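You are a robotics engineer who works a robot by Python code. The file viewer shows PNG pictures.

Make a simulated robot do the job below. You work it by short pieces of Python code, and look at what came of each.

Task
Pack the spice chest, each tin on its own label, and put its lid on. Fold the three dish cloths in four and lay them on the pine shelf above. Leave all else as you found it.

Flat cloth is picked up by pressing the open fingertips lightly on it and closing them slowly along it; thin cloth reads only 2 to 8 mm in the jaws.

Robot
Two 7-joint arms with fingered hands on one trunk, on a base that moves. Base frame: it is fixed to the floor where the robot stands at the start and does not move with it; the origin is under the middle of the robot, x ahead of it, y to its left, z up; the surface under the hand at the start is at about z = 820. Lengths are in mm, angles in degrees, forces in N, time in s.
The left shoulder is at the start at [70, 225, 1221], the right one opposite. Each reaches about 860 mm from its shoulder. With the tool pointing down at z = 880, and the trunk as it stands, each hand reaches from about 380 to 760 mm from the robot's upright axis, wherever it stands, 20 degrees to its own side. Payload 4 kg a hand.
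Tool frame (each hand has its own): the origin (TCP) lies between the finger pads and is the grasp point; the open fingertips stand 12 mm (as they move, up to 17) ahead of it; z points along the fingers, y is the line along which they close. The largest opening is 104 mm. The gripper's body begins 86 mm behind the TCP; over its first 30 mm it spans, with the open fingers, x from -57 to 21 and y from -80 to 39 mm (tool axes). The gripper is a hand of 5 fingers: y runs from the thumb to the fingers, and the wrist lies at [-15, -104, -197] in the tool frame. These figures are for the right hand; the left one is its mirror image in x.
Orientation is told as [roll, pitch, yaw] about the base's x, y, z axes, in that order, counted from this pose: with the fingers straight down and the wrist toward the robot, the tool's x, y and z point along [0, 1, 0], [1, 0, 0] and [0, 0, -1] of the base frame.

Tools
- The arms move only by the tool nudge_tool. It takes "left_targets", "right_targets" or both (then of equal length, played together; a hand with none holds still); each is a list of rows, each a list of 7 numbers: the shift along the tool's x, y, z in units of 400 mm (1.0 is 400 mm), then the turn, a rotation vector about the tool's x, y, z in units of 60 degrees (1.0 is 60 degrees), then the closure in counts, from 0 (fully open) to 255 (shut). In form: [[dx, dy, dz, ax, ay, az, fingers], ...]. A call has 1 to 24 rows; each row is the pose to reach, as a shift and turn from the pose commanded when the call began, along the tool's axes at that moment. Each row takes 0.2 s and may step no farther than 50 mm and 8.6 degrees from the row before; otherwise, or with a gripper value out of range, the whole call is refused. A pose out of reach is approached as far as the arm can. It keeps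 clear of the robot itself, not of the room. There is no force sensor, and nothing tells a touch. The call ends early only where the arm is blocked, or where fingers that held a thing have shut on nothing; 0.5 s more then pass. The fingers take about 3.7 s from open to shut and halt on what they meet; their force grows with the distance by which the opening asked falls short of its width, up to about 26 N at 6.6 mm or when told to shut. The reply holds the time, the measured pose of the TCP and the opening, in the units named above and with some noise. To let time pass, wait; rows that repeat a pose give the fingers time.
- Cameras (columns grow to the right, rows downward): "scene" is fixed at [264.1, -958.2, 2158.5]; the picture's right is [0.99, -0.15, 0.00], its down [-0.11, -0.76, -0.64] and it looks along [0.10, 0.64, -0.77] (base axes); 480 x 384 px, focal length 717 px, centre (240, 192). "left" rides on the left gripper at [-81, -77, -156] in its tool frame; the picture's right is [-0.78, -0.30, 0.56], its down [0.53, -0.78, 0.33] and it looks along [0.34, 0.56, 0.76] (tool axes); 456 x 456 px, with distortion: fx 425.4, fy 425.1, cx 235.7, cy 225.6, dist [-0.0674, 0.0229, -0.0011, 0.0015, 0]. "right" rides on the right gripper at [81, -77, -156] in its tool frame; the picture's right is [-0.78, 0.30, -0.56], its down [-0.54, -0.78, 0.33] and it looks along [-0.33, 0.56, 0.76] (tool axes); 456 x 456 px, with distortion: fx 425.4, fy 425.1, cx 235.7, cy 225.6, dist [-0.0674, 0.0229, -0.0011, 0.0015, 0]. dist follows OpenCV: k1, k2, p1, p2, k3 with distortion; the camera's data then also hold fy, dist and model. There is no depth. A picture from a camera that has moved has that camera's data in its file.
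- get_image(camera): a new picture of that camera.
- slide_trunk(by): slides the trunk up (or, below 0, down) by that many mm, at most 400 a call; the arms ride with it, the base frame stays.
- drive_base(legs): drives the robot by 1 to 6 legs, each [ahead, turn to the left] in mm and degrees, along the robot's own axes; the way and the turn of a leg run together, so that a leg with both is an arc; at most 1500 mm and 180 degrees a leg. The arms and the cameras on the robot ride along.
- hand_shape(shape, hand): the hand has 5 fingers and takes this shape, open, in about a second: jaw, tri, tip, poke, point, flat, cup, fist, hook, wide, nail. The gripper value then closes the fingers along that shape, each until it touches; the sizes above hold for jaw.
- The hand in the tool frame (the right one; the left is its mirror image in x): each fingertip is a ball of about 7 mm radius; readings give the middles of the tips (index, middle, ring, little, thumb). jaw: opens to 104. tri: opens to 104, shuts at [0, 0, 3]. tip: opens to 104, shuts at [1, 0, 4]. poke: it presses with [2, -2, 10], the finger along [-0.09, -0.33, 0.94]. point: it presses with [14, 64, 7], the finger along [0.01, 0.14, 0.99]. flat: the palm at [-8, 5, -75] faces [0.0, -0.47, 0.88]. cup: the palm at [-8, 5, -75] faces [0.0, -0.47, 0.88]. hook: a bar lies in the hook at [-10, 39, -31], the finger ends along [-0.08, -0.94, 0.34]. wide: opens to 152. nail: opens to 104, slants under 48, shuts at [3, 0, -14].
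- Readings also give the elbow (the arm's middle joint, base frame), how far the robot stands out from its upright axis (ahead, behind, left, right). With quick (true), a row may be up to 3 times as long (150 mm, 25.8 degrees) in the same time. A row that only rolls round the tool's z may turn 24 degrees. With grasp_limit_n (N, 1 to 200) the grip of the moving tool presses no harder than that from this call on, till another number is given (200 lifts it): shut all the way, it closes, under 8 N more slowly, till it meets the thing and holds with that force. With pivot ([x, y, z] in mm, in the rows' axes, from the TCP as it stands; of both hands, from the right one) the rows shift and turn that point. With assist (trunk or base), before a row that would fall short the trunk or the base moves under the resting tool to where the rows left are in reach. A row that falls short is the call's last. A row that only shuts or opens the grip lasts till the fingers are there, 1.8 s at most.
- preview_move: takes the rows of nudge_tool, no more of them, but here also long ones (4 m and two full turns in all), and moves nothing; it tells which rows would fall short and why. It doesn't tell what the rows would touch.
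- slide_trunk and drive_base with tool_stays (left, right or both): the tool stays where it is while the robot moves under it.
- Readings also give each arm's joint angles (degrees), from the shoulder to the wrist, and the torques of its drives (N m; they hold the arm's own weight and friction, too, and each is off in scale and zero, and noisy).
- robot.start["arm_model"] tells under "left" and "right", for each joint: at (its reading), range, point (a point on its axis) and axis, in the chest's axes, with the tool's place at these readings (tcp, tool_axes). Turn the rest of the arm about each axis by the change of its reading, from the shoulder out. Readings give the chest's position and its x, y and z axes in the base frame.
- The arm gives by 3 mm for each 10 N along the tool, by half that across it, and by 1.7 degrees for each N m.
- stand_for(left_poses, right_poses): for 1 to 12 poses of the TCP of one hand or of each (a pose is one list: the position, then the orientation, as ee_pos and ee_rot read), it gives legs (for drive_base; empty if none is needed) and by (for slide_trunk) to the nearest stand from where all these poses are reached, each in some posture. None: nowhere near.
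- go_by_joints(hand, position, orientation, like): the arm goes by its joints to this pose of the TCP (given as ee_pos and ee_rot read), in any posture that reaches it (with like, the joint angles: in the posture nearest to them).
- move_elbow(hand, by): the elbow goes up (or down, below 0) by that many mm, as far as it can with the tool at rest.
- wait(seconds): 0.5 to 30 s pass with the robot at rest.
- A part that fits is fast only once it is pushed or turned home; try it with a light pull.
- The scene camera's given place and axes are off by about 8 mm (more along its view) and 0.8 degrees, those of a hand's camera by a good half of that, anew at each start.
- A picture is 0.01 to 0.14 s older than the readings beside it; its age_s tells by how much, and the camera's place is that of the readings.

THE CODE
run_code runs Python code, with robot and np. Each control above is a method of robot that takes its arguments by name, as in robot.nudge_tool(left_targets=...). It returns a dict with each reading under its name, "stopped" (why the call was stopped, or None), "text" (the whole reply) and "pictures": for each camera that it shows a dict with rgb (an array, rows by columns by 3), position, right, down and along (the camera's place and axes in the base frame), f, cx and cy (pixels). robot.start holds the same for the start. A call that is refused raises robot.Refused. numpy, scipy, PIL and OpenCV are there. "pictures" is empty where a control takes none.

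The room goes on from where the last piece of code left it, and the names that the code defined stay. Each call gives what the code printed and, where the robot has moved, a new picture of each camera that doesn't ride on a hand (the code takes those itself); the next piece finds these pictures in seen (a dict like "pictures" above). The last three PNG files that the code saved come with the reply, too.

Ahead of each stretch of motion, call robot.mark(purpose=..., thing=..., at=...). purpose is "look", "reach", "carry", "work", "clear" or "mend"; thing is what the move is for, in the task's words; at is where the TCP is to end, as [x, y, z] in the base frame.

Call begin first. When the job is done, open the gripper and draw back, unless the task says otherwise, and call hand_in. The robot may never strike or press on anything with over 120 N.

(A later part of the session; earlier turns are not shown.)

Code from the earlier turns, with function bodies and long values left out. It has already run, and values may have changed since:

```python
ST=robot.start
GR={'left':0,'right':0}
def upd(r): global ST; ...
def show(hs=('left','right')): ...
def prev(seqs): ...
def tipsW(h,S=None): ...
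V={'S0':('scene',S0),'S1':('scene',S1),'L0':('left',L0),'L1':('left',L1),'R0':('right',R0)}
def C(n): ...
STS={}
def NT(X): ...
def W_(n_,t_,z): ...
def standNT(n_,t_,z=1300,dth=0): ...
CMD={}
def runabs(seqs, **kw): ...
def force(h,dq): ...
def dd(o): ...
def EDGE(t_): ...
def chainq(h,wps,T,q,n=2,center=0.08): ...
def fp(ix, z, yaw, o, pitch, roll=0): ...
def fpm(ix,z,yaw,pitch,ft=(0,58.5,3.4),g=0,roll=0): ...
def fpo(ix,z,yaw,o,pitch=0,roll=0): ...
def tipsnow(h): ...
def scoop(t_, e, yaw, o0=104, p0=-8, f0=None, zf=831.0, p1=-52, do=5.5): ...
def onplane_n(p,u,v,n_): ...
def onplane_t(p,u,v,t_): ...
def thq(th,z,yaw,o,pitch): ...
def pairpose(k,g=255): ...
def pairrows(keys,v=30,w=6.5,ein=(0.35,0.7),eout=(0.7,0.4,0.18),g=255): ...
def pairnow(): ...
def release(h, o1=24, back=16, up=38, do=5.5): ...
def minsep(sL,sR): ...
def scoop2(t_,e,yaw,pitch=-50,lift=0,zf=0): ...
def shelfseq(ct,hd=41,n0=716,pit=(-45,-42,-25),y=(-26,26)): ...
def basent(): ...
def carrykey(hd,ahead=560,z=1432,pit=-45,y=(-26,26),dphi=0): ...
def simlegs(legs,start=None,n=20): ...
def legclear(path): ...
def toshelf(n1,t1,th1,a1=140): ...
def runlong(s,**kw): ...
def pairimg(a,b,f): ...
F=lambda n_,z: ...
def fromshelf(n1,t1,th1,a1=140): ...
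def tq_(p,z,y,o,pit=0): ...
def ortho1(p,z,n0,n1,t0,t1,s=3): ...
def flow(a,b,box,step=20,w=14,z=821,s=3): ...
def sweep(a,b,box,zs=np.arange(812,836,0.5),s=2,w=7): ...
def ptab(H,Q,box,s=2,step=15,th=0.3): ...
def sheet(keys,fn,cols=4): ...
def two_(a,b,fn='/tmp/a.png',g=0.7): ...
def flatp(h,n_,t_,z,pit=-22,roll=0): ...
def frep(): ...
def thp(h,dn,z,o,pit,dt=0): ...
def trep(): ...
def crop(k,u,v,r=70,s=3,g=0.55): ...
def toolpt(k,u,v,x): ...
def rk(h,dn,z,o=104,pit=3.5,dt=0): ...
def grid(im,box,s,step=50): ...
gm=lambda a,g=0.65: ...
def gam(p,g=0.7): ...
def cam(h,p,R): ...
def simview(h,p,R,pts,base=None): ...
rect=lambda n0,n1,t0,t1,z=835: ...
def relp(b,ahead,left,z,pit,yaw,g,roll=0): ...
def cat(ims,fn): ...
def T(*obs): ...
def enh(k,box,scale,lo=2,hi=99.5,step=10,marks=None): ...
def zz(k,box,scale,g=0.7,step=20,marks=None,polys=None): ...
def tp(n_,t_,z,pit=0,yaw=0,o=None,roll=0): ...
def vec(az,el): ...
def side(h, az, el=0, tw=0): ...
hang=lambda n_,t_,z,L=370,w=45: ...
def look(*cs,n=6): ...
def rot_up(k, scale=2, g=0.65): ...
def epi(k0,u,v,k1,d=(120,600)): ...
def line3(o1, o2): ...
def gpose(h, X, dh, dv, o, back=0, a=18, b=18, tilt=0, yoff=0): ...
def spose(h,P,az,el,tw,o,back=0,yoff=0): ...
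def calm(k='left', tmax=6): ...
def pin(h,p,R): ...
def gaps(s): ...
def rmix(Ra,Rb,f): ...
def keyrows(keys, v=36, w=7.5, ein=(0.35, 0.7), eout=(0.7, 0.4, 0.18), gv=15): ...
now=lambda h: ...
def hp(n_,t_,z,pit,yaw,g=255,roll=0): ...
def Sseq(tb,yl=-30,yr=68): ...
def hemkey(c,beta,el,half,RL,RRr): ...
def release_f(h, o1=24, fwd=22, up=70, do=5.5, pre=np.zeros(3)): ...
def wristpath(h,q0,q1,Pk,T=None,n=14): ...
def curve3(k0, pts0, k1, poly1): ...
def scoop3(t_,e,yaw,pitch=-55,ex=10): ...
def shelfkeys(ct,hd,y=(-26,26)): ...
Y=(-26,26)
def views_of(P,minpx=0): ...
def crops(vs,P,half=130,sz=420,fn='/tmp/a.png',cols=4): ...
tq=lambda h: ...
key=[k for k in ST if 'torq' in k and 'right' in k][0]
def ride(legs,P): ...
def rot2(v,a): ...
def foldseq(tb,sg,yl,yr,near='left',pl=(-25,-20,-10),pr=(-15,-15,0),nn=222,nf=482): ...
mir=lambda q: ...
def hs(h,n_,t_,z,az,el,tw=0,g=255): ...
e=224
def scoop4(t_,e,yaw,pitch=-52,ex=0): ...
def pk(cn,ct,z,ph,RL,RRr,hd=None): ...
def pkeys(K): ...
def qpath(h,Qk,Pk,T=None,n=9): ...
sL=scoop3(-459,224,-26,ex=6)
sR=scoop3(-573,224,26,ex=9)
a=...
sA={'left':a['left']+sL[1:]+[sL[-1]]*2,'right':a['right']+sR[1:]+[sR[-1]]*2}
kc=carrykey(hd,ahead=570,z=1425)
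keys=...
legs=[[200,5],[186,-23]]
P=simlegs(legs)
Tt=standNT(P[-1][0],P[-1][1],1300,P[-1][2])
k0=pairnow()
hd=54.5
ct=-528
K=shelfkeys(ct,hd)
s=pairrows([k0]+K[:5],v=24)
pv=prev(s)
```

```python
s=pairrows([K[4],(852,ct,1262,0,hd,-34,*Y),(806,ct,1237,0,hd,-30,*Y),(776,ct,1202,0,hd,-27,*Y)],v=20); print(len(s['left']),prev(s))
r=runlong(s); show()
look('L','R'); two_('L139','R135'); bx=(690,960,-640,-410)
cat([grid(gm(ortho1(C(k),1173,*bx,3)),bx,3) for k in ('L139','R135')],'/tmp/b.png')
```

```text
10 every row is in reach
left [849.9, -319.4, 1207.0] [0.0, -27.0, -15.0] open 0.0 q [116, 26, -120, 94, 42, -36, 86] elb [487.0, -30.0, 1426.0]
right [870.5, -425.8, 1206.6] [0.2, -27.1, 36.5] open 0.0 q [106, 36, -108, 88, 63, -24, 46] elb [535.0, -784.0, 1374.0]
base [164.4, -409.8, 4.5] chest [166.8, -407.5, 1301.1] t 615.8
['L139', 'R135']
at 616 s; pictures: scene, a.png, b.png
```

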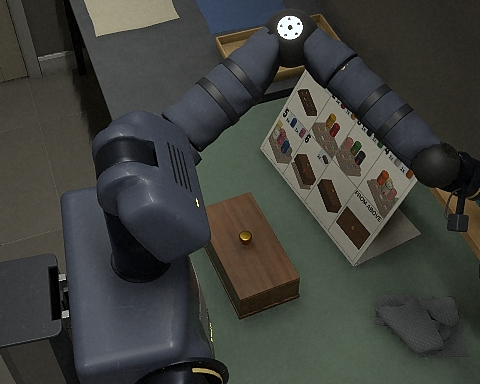

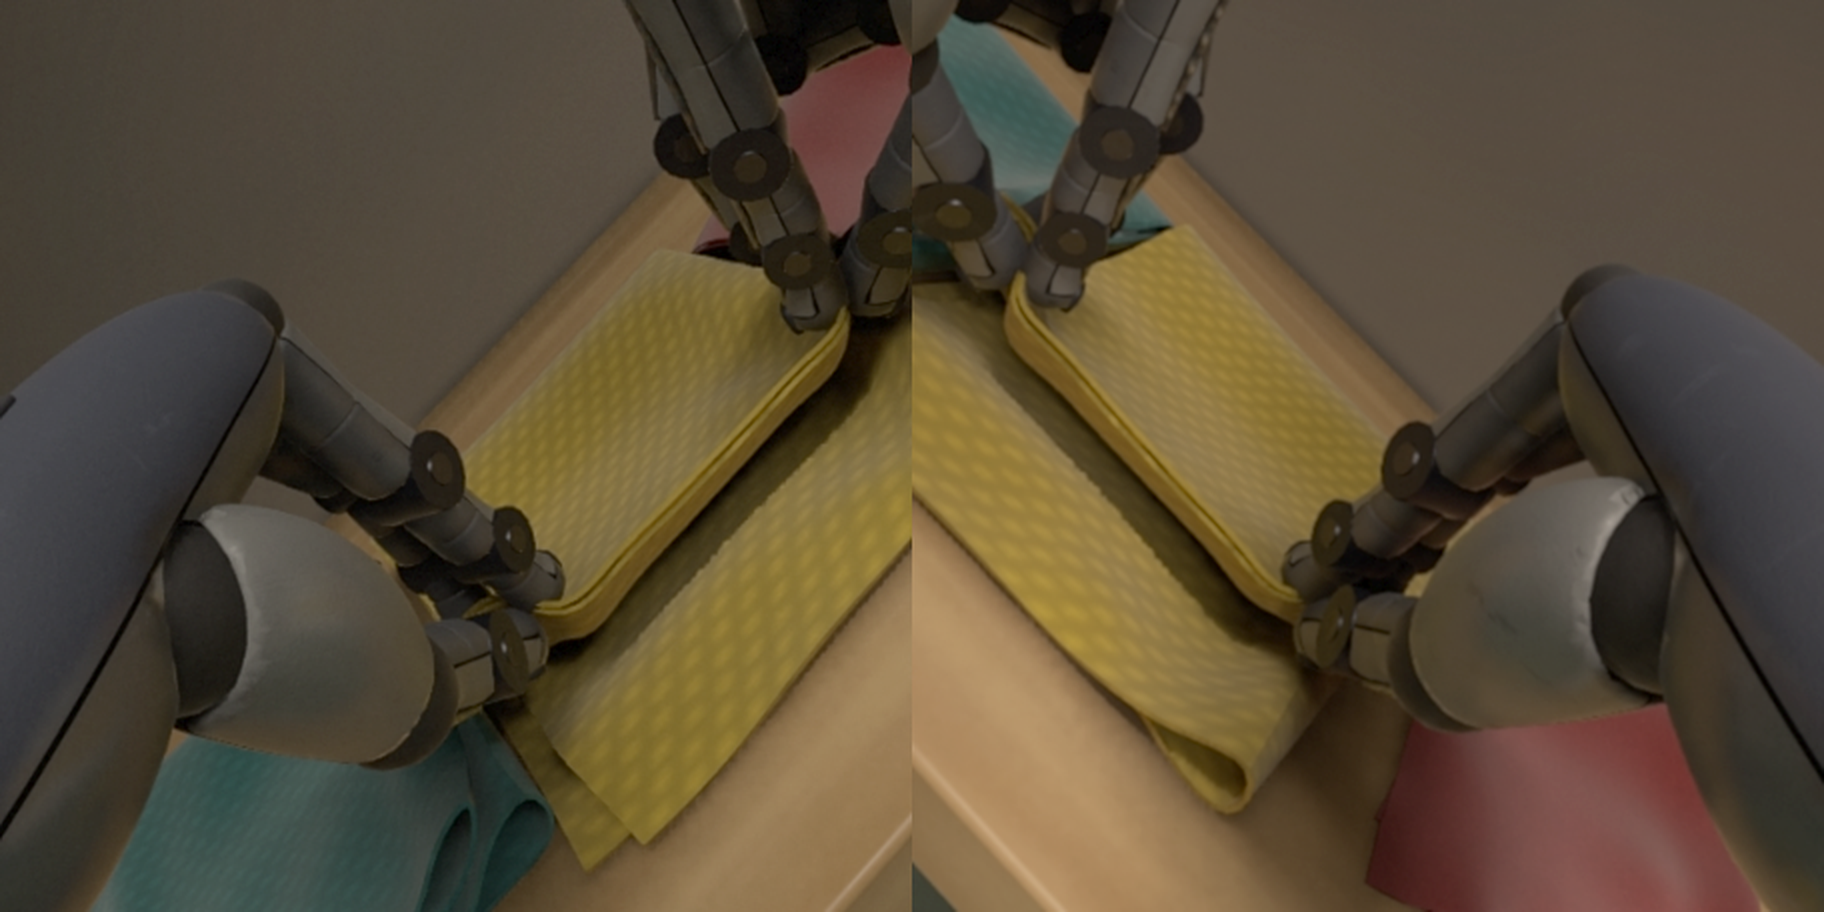

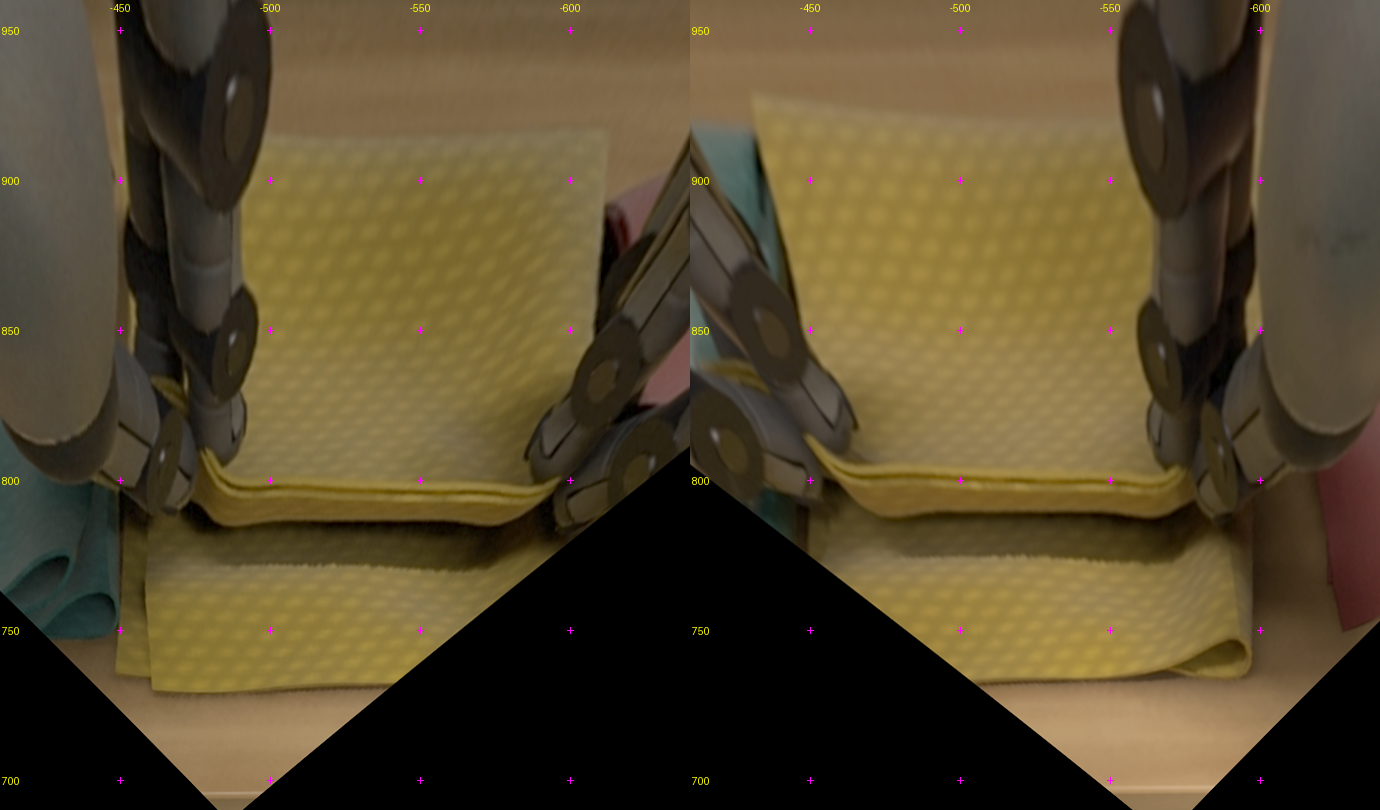

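```python
k1=pairpose((765,ct,1198,0,hd,-26.5,*Y)); kk=pairpose((756,ct,1193,0,hd,-26,*Y)); sv=dict(CMD)
for h in kk: CMD[h]=kk[h][:2]
s={h:[k1[h],kk[h]]+release(h,back=34,up=52) for h in kk}
CMD.update(sv); print(prev(s))
robot.mark(purpose='clear',thing='yellow dish cloth',at=s['right'][-1][0].tolist())
r=runabs(s); show()
look('L','R'); two_('L140','R136'); bx=(690,960,-790,-410)
cat([grid(gm(ortho1(C(k),1179,*bx,2.4)),bx,2.4) for k in ('L140','R136')],'/tmp/b.png')
```

```text
every row is in reach
left [785.4, -311.0, 1254.8] [-0.1, -26.1, -15.4] open 39.8 q [125, 32, -119, 108, 49, -42, 84] elb [447.0, 2.0, 1461.0]
right [814.1, -457.3, 1255.1] [0.1, -26.2, 36.8] open 39.5 q [116, 45, -109, 102, 69, -30, 44] elb [495.0, -829.0, 1402.0]
base [164.4, -409.8, 4.5] chest [166.9, -407.5, 1301.7] t 618.4
['L140', 'R136']
at 618 s; pictures: scene, a.png, b.png
```

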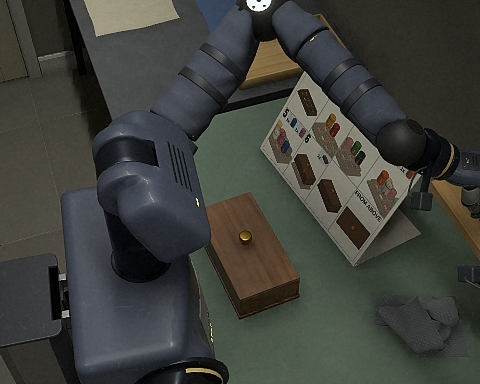

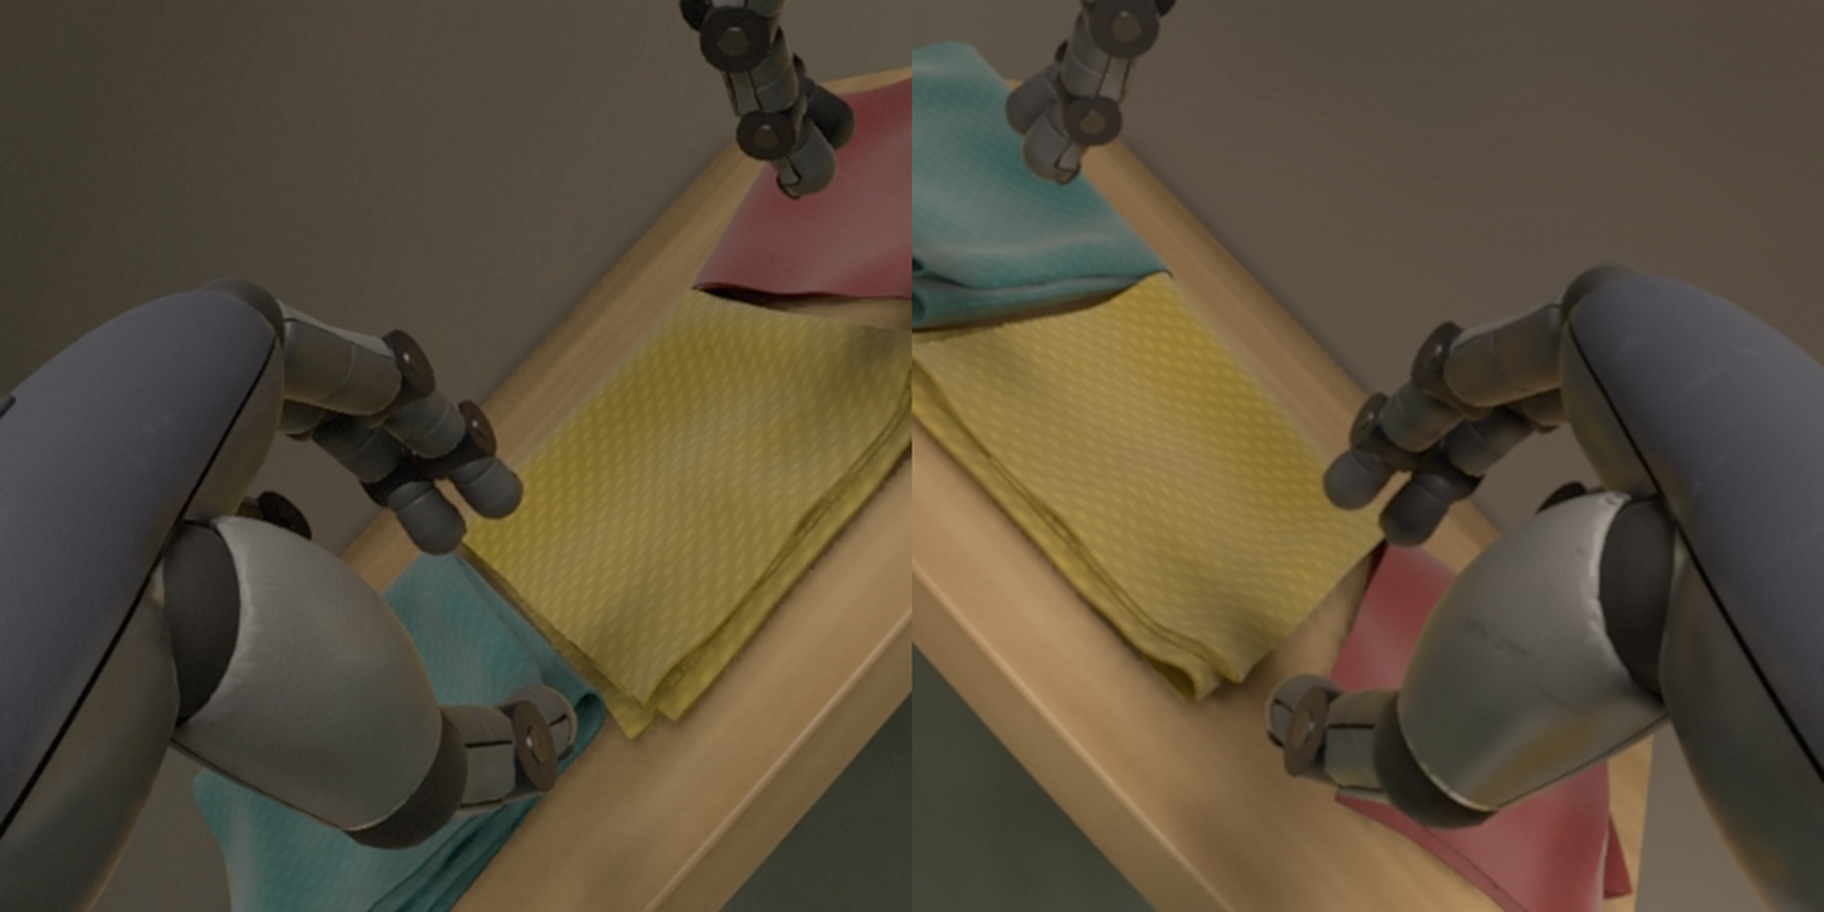

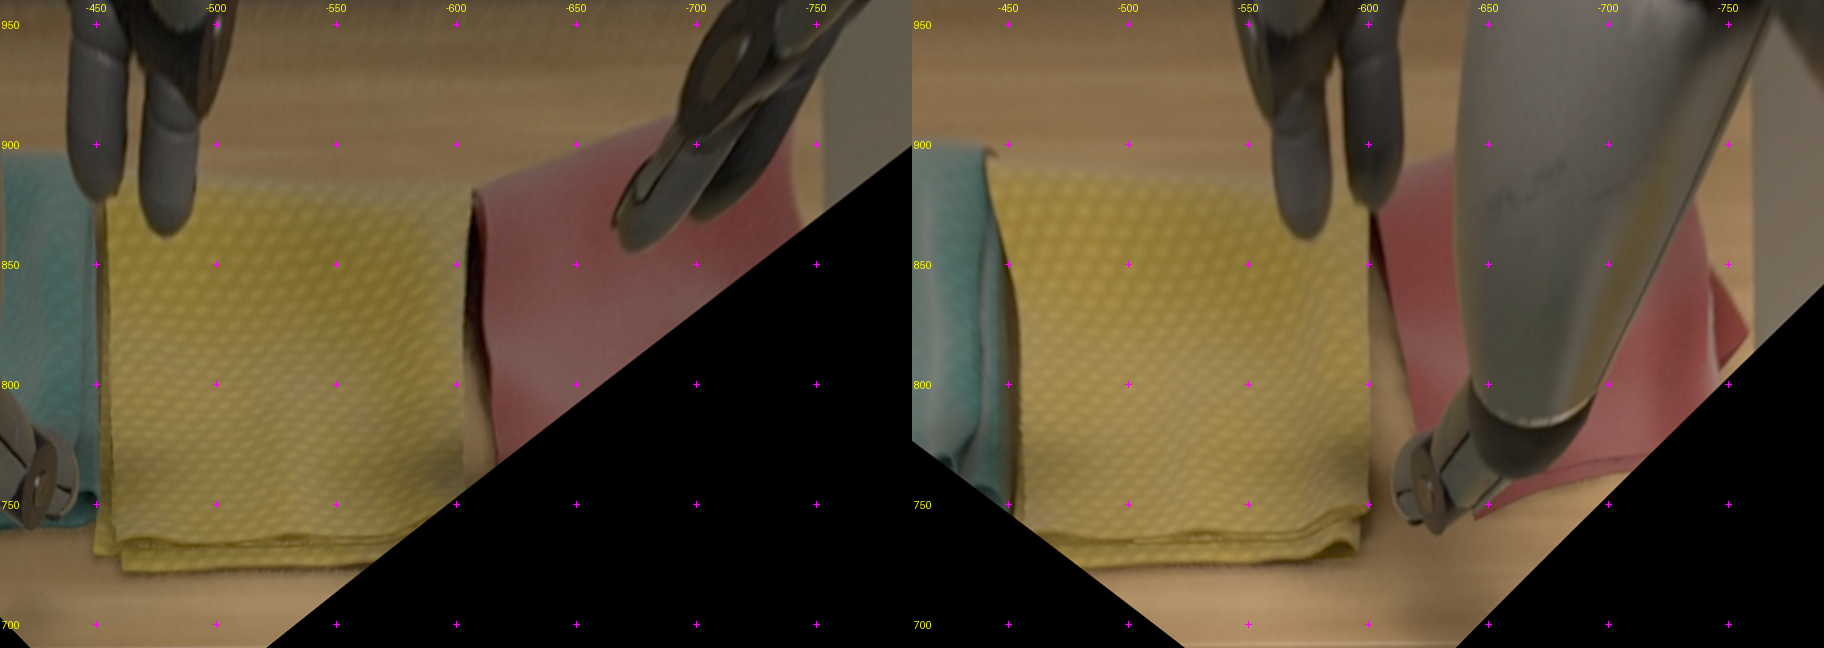

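```python
Pr=W_(810,-680,1178)
vr=[v for v in views_of(Pr) if v[1]<480]; print(vr)
order=list(V); print([(k,round(STS[k]['time_s'])) for k,_,_ in vr if k in STS])
ks=[v[0] for v in vr if STS[v[0]]['time_s']>200][:16]
crops(ks,Pr,half=120,sz=440)
```

```text
[('L75', 256, [274.0, 248.0]), ('R62', 256, [176.0, 225.0]), ('L76', 292, [321.0, 252.0]), ('R63', 293, [141.0, 239.0]), ('L77', 292, [321.0, 252.0]), ('R64', 293, [141.0, 239.0]), ('L78', 405, [303.0, 177.0]), ('R65', 244, [129.0, 200.0]), ('L79', 404, [302.0, 177.0]), ('R66', 227, [128.0, 204.0]), ('L80', 404, [303.0, 177.0]), ('R67', 224, [105.0, 233.0]), ('L81', 405, [302.0, 177.0]), ('R68', 235, [206.0, 131.0]), ('L82', 404, [302.0, 177.0]), ('R69', 364, [167.0, 211.0]), ('R135', 227, [339.0, 428.0]), ('R136', 304, [281.0, 379.0])]
[('L75', 309), ('R62', 309), ('L76', 314), ('R63', 314), ('L77', 314), ('R64', 314), ('L78', 316), ('R65', 316), ('L79', 318), ('R66', 318), ('L80', 320), ('R67', 320), ('L81', 328), ('R68', 328), ('L82', 330), ('R69', 330), ('R135', 616), ('R136', 618)]
at 618 s; pictures: a.png
```

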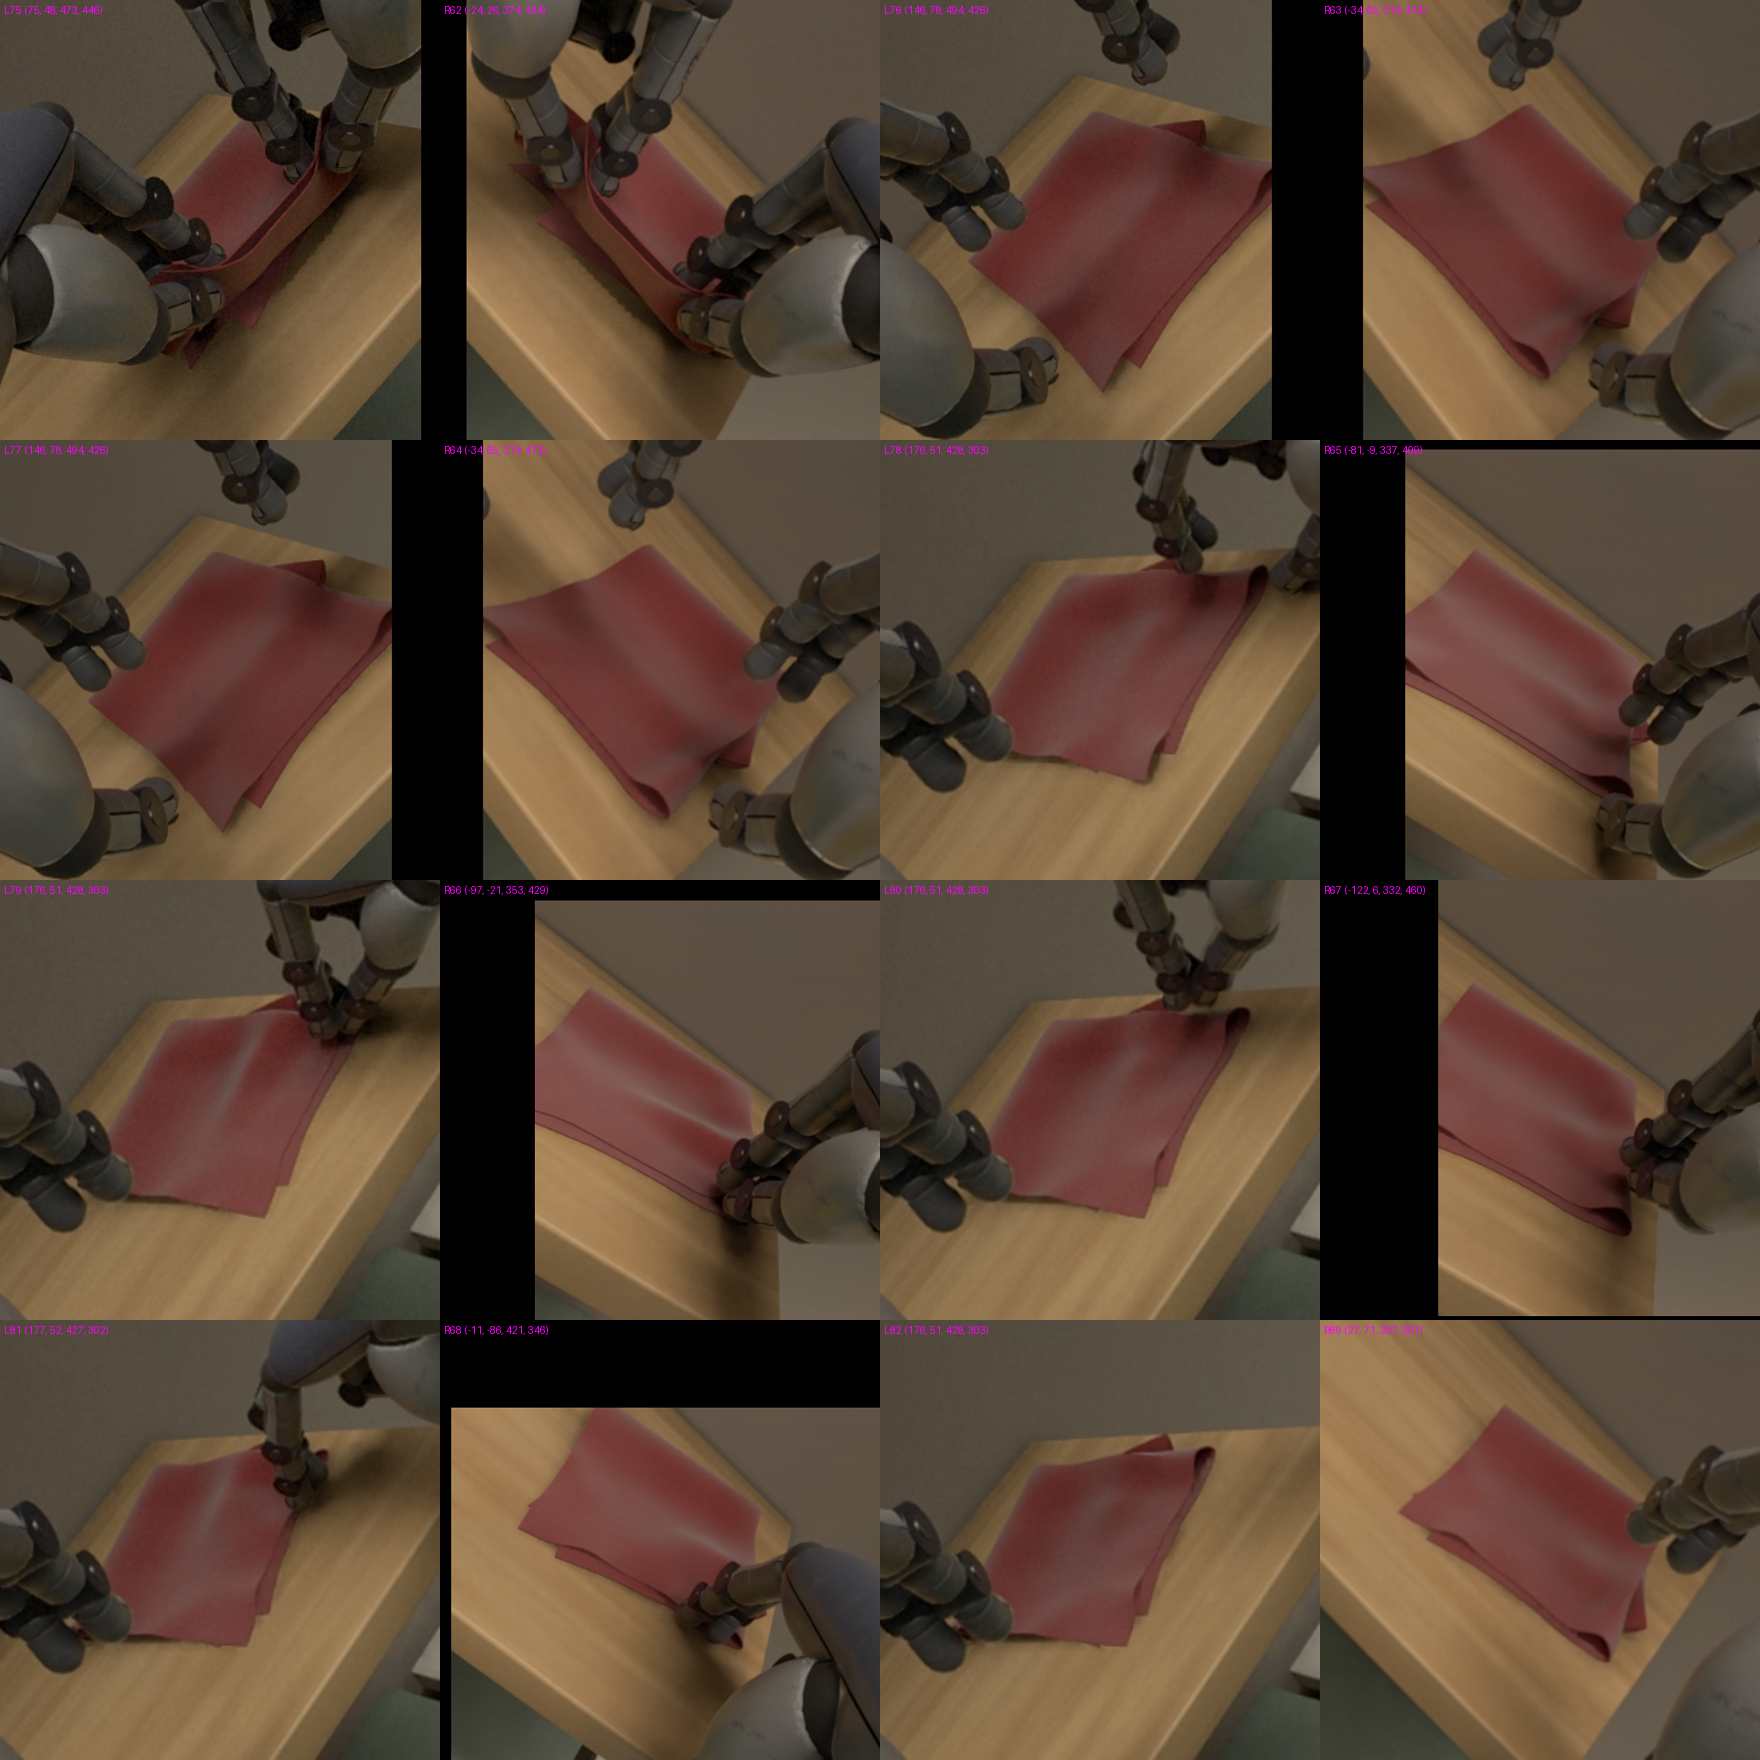

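```python
br=(710,930,-790,-580)
cat([grid(gm(ortho1(C(k),1175,*br,3),0.55),br,3,25) for k in ('R69','R68','L82')],'/tmp/a.png')
cat([grid(gm(ortho1(C(k),1175,*br,3),0.55),br,3,25) for k in ('L75','R135','R136')],'/tmp/b.png')
```

```text
at 618 s; pictures: a.png, b.png
```

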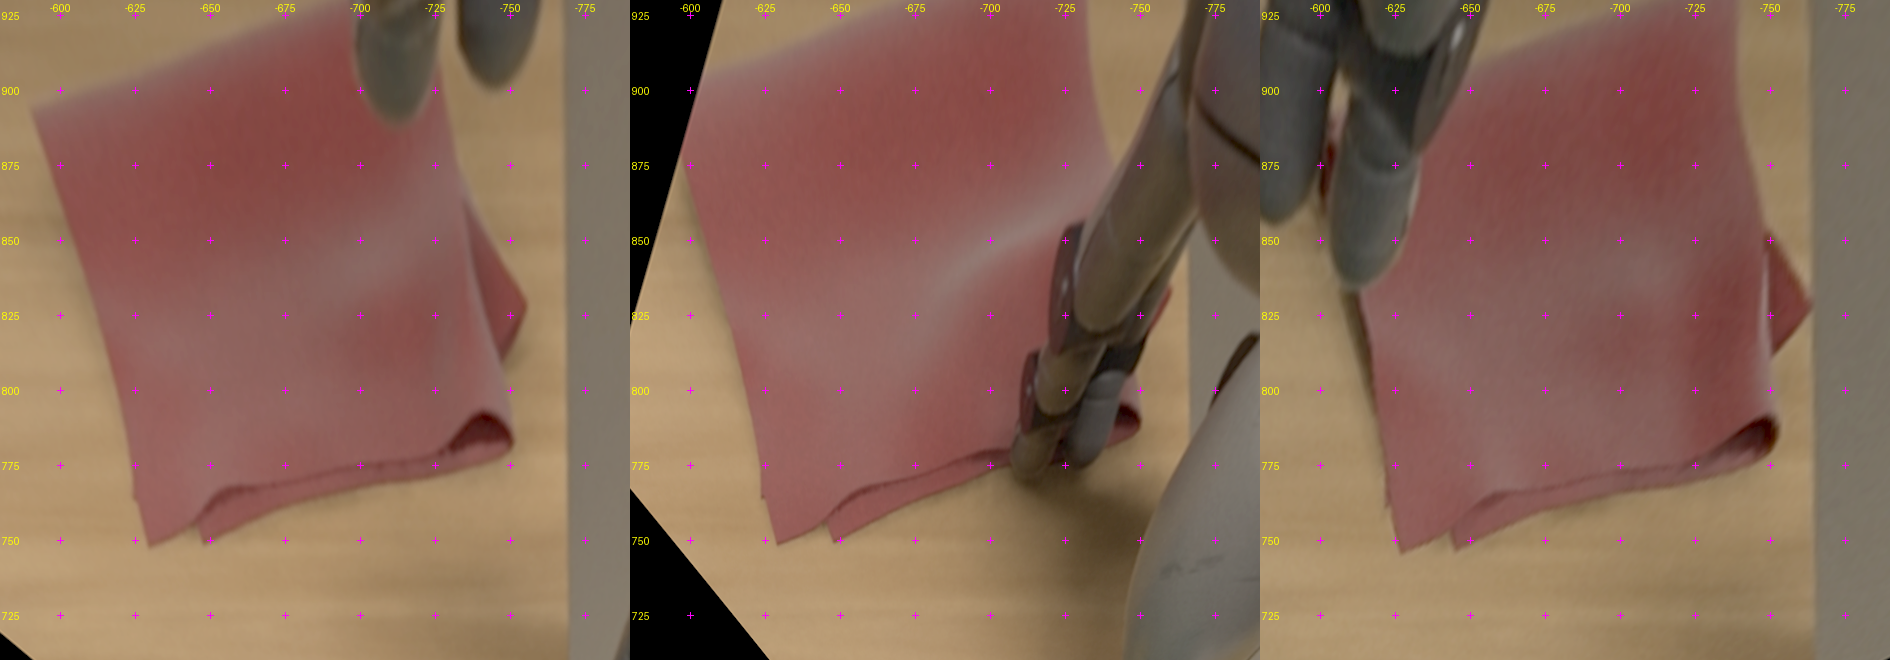

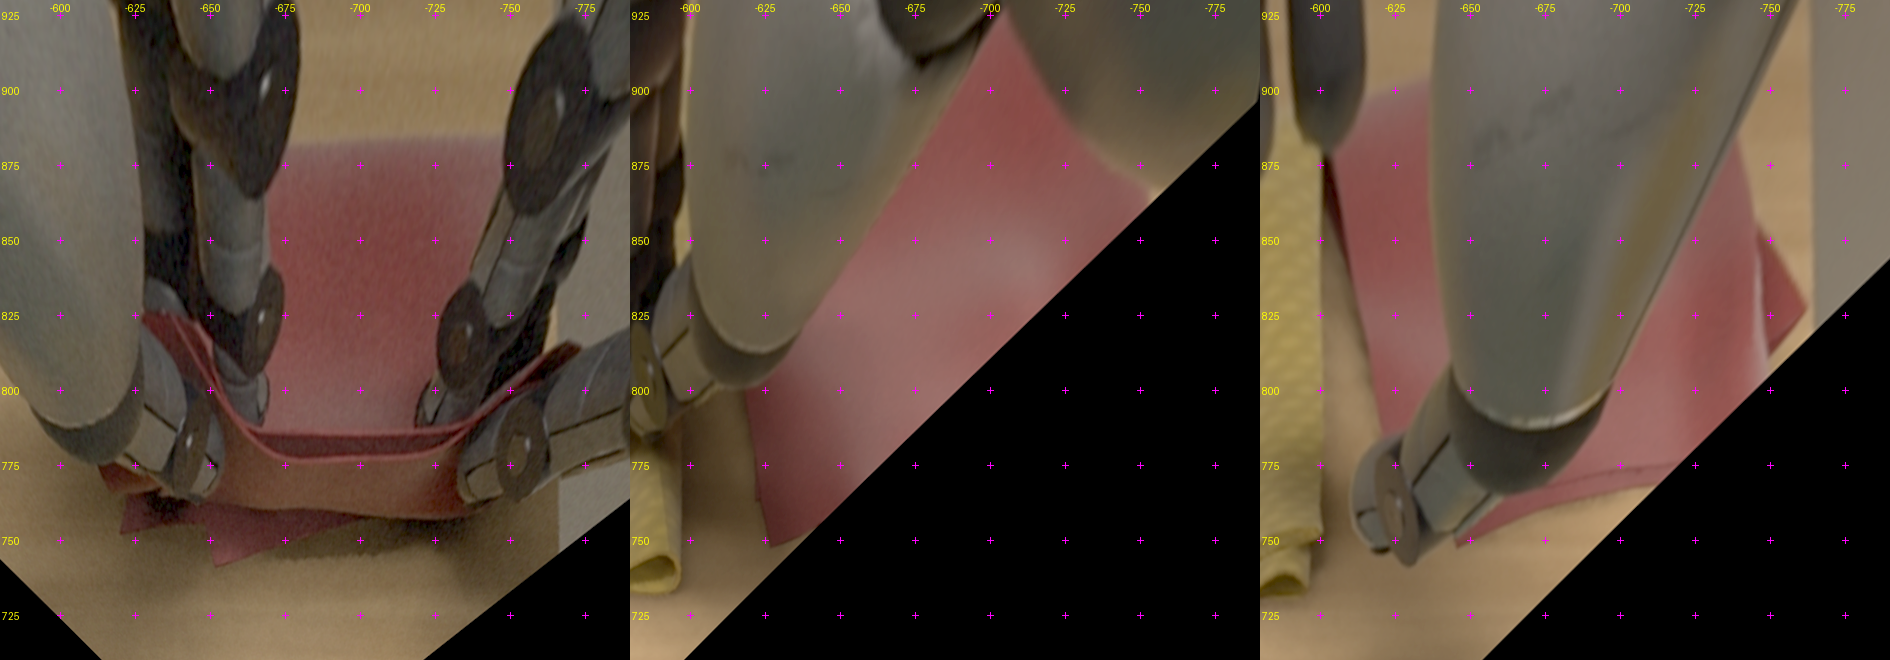

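```python
yw=14; pt=-30
hov=thq((752,-634),1196,yw,36,pt)
s=keyrows({'right':[(*CMD['right'],GR['right']),thq((728,-628),1222,20,38,-28),hov]},v=22); print(prev(s))
robot.mark(purpose='mend',thing='red cloth (not a dish cloth; to be put back)',at=hov[0].tolist())
r=runabs(s); show(['right']); tq0=np.array(ST[key]); print(NT(tipsW('right')).round(1))
look('R','L'); br=(690,850,-720,-560)
cat([grid(gm(ortho1(C(k),1173,*br,5),0.55),br,5,25) for k in ('R137','L141')],'/tmp/a.png'); two_('L141','R137','/tmp/b.png')
```

```text
every row is in reach
right [876.3, -472.1, 1211.4] [-0.1, -30.0, 25.0] open 36.1 q [103, 42, -104, 95, 43, -35, 65] elb [522.0, -811.0, 1357.0]
base [164.4, -409.8, 4.5] chest [166.9, -407.4, 1301.8] t 620.1
[[ 792.8 -614.2 1221.5]
 [ 797.1 -630.9 1220.8]
 [ 745.6 -660.3 1255.4]
 [ 744.2 -673.1 1260.7]
 [ 750.9 -633.5 1195.6]]
['R137', 'L141']
at 620 s; pictures: scene, a.png, b.png
```

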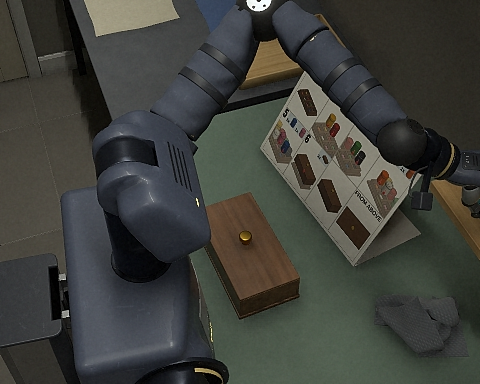

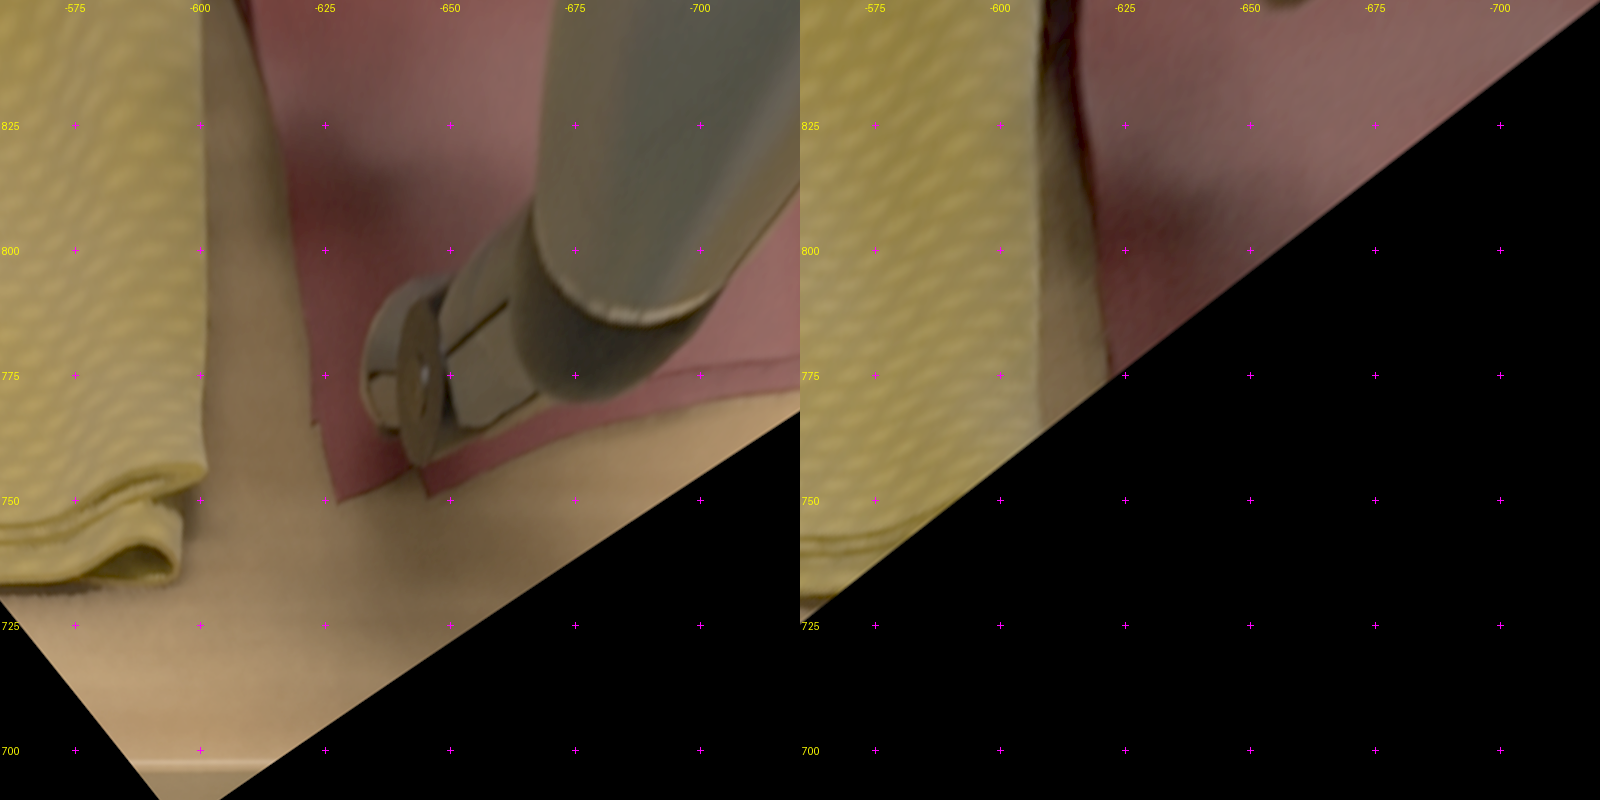

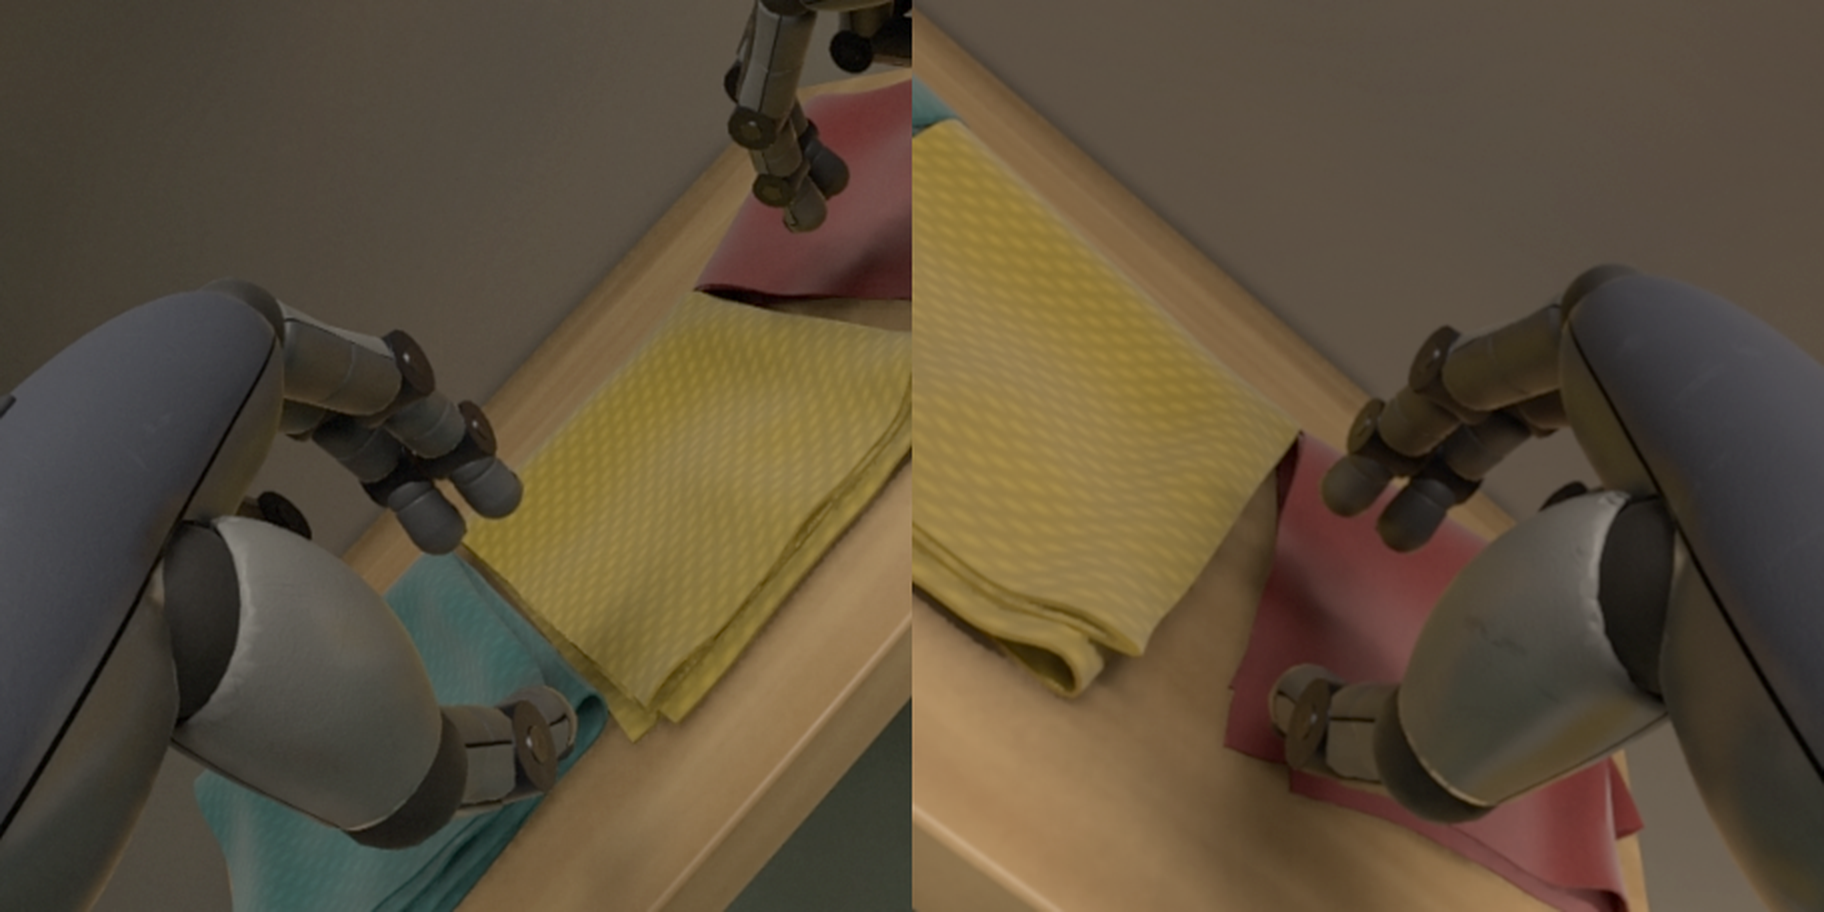

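```python
P0=np.array([759.5,-632.]); P1=np.array([712.,-619.])
rows=[thq(P0+[-2,0],1188,yw,36,pt),thq(P0,1181.5,yw,36,pt),thq(P0,1178.2,yw,36,pt)]+[thq(P0+(P1-P0)*u,1178.2,yw,36,pt) for u in (0.06,0.2,0.4,0.6,0.8,0.94,1)]
r=runabs({'right':rows}); print(force('right',np.array(ST[key])-tq0).round(1),NT(tipsW('right'))[-1].round(1))
look('R'); br=(670,900,-780,-560)
cat([grid(gm(ortho1(C('R138'),1173,*br,4),0.55),br,4,25),zz('R138',(0,0,456,456),2)],'/tmp/a.png')
```

```text
[4.8 2.3 5.7] [ 712.5 -619.  1181.6]
['R138']
at 622 s; pictures: scene, a.png
```

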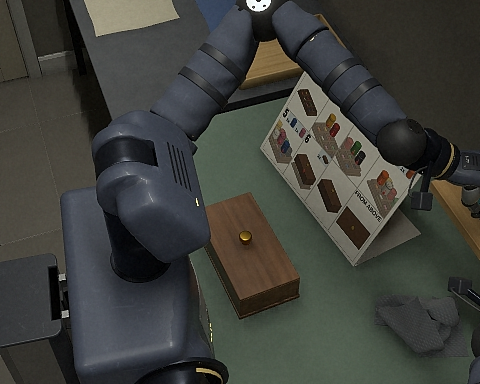

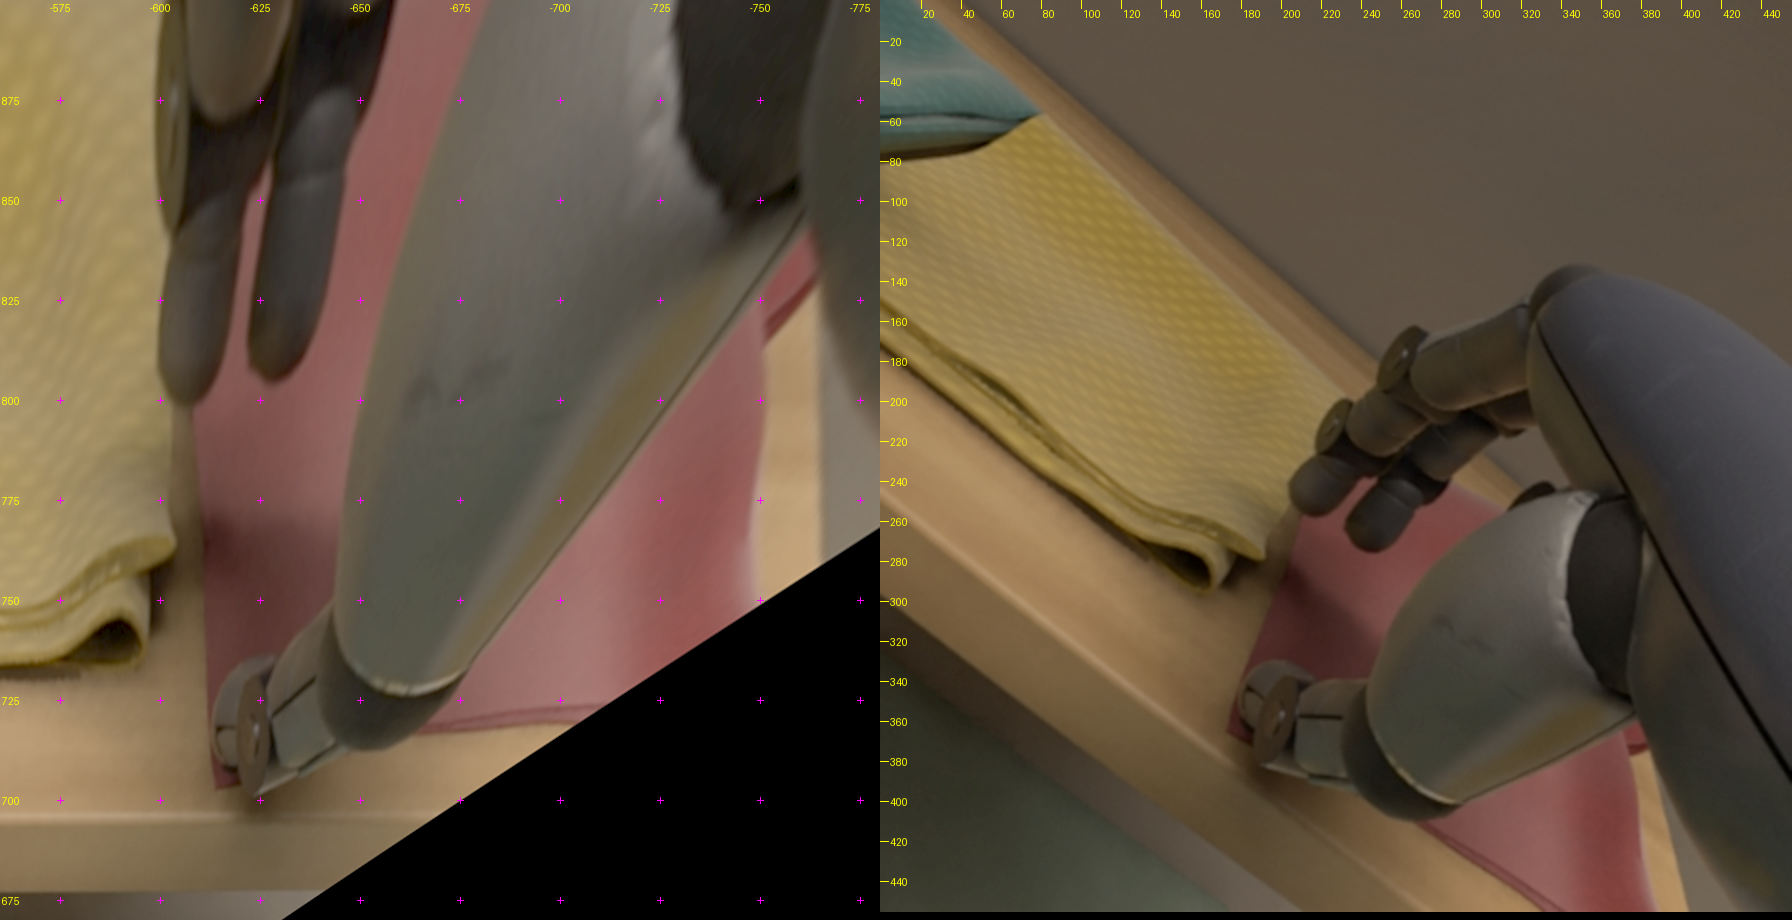

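```python
P2=np.array([736.5,-620.]); P3_=np.array([706.5,-608.])
rows=[thq(P1+[1,0],1185,yw,36,pt),thq((P1+P2)/2,1189,yw,36,pt),thq(P2,1185,yw,36,pt),thq(P2,1179,yw,36,pt)]+[thq(P2+(P3_-P2)*u,1178.8,yw,36,pt) for u in (0.1,0.35,0.65,0.9,1)]
eS=697; yS=-14
preS=thq((eS-62,-606),1150,yS,47,-50)
k=keyrows({'right':[rows[-1],thq(P3_+[-3,0],1192,yw-2,37,pt-1),thq((670,-606),1196,4,41,-38),preS]},v=24)
print(prev({'right':rows+k['right']}))
r=runabs({'right':rows+k['right']}); show(['right'])
look('R','L'); cat([zz('R139',(0,0,456,456),2,0.6),zz('R139',(120,200,340,420),4,0.55)],'/tmp/a.png')
```

```text
every row is in reach
right [755.1, -476.3, 1175.7] [0.3, -49.9, -3.4] open 45.4 q [88, 36, -104, 126, -6, -98, 102] elb [544.0, -783.0, 1286.0]
base [164.4, -409.8, 4.5] chest [166.9, -407.4, 1301.4] t 626.3
['R139', 'L142']
at 626 s; pictures: scene, a.png
```

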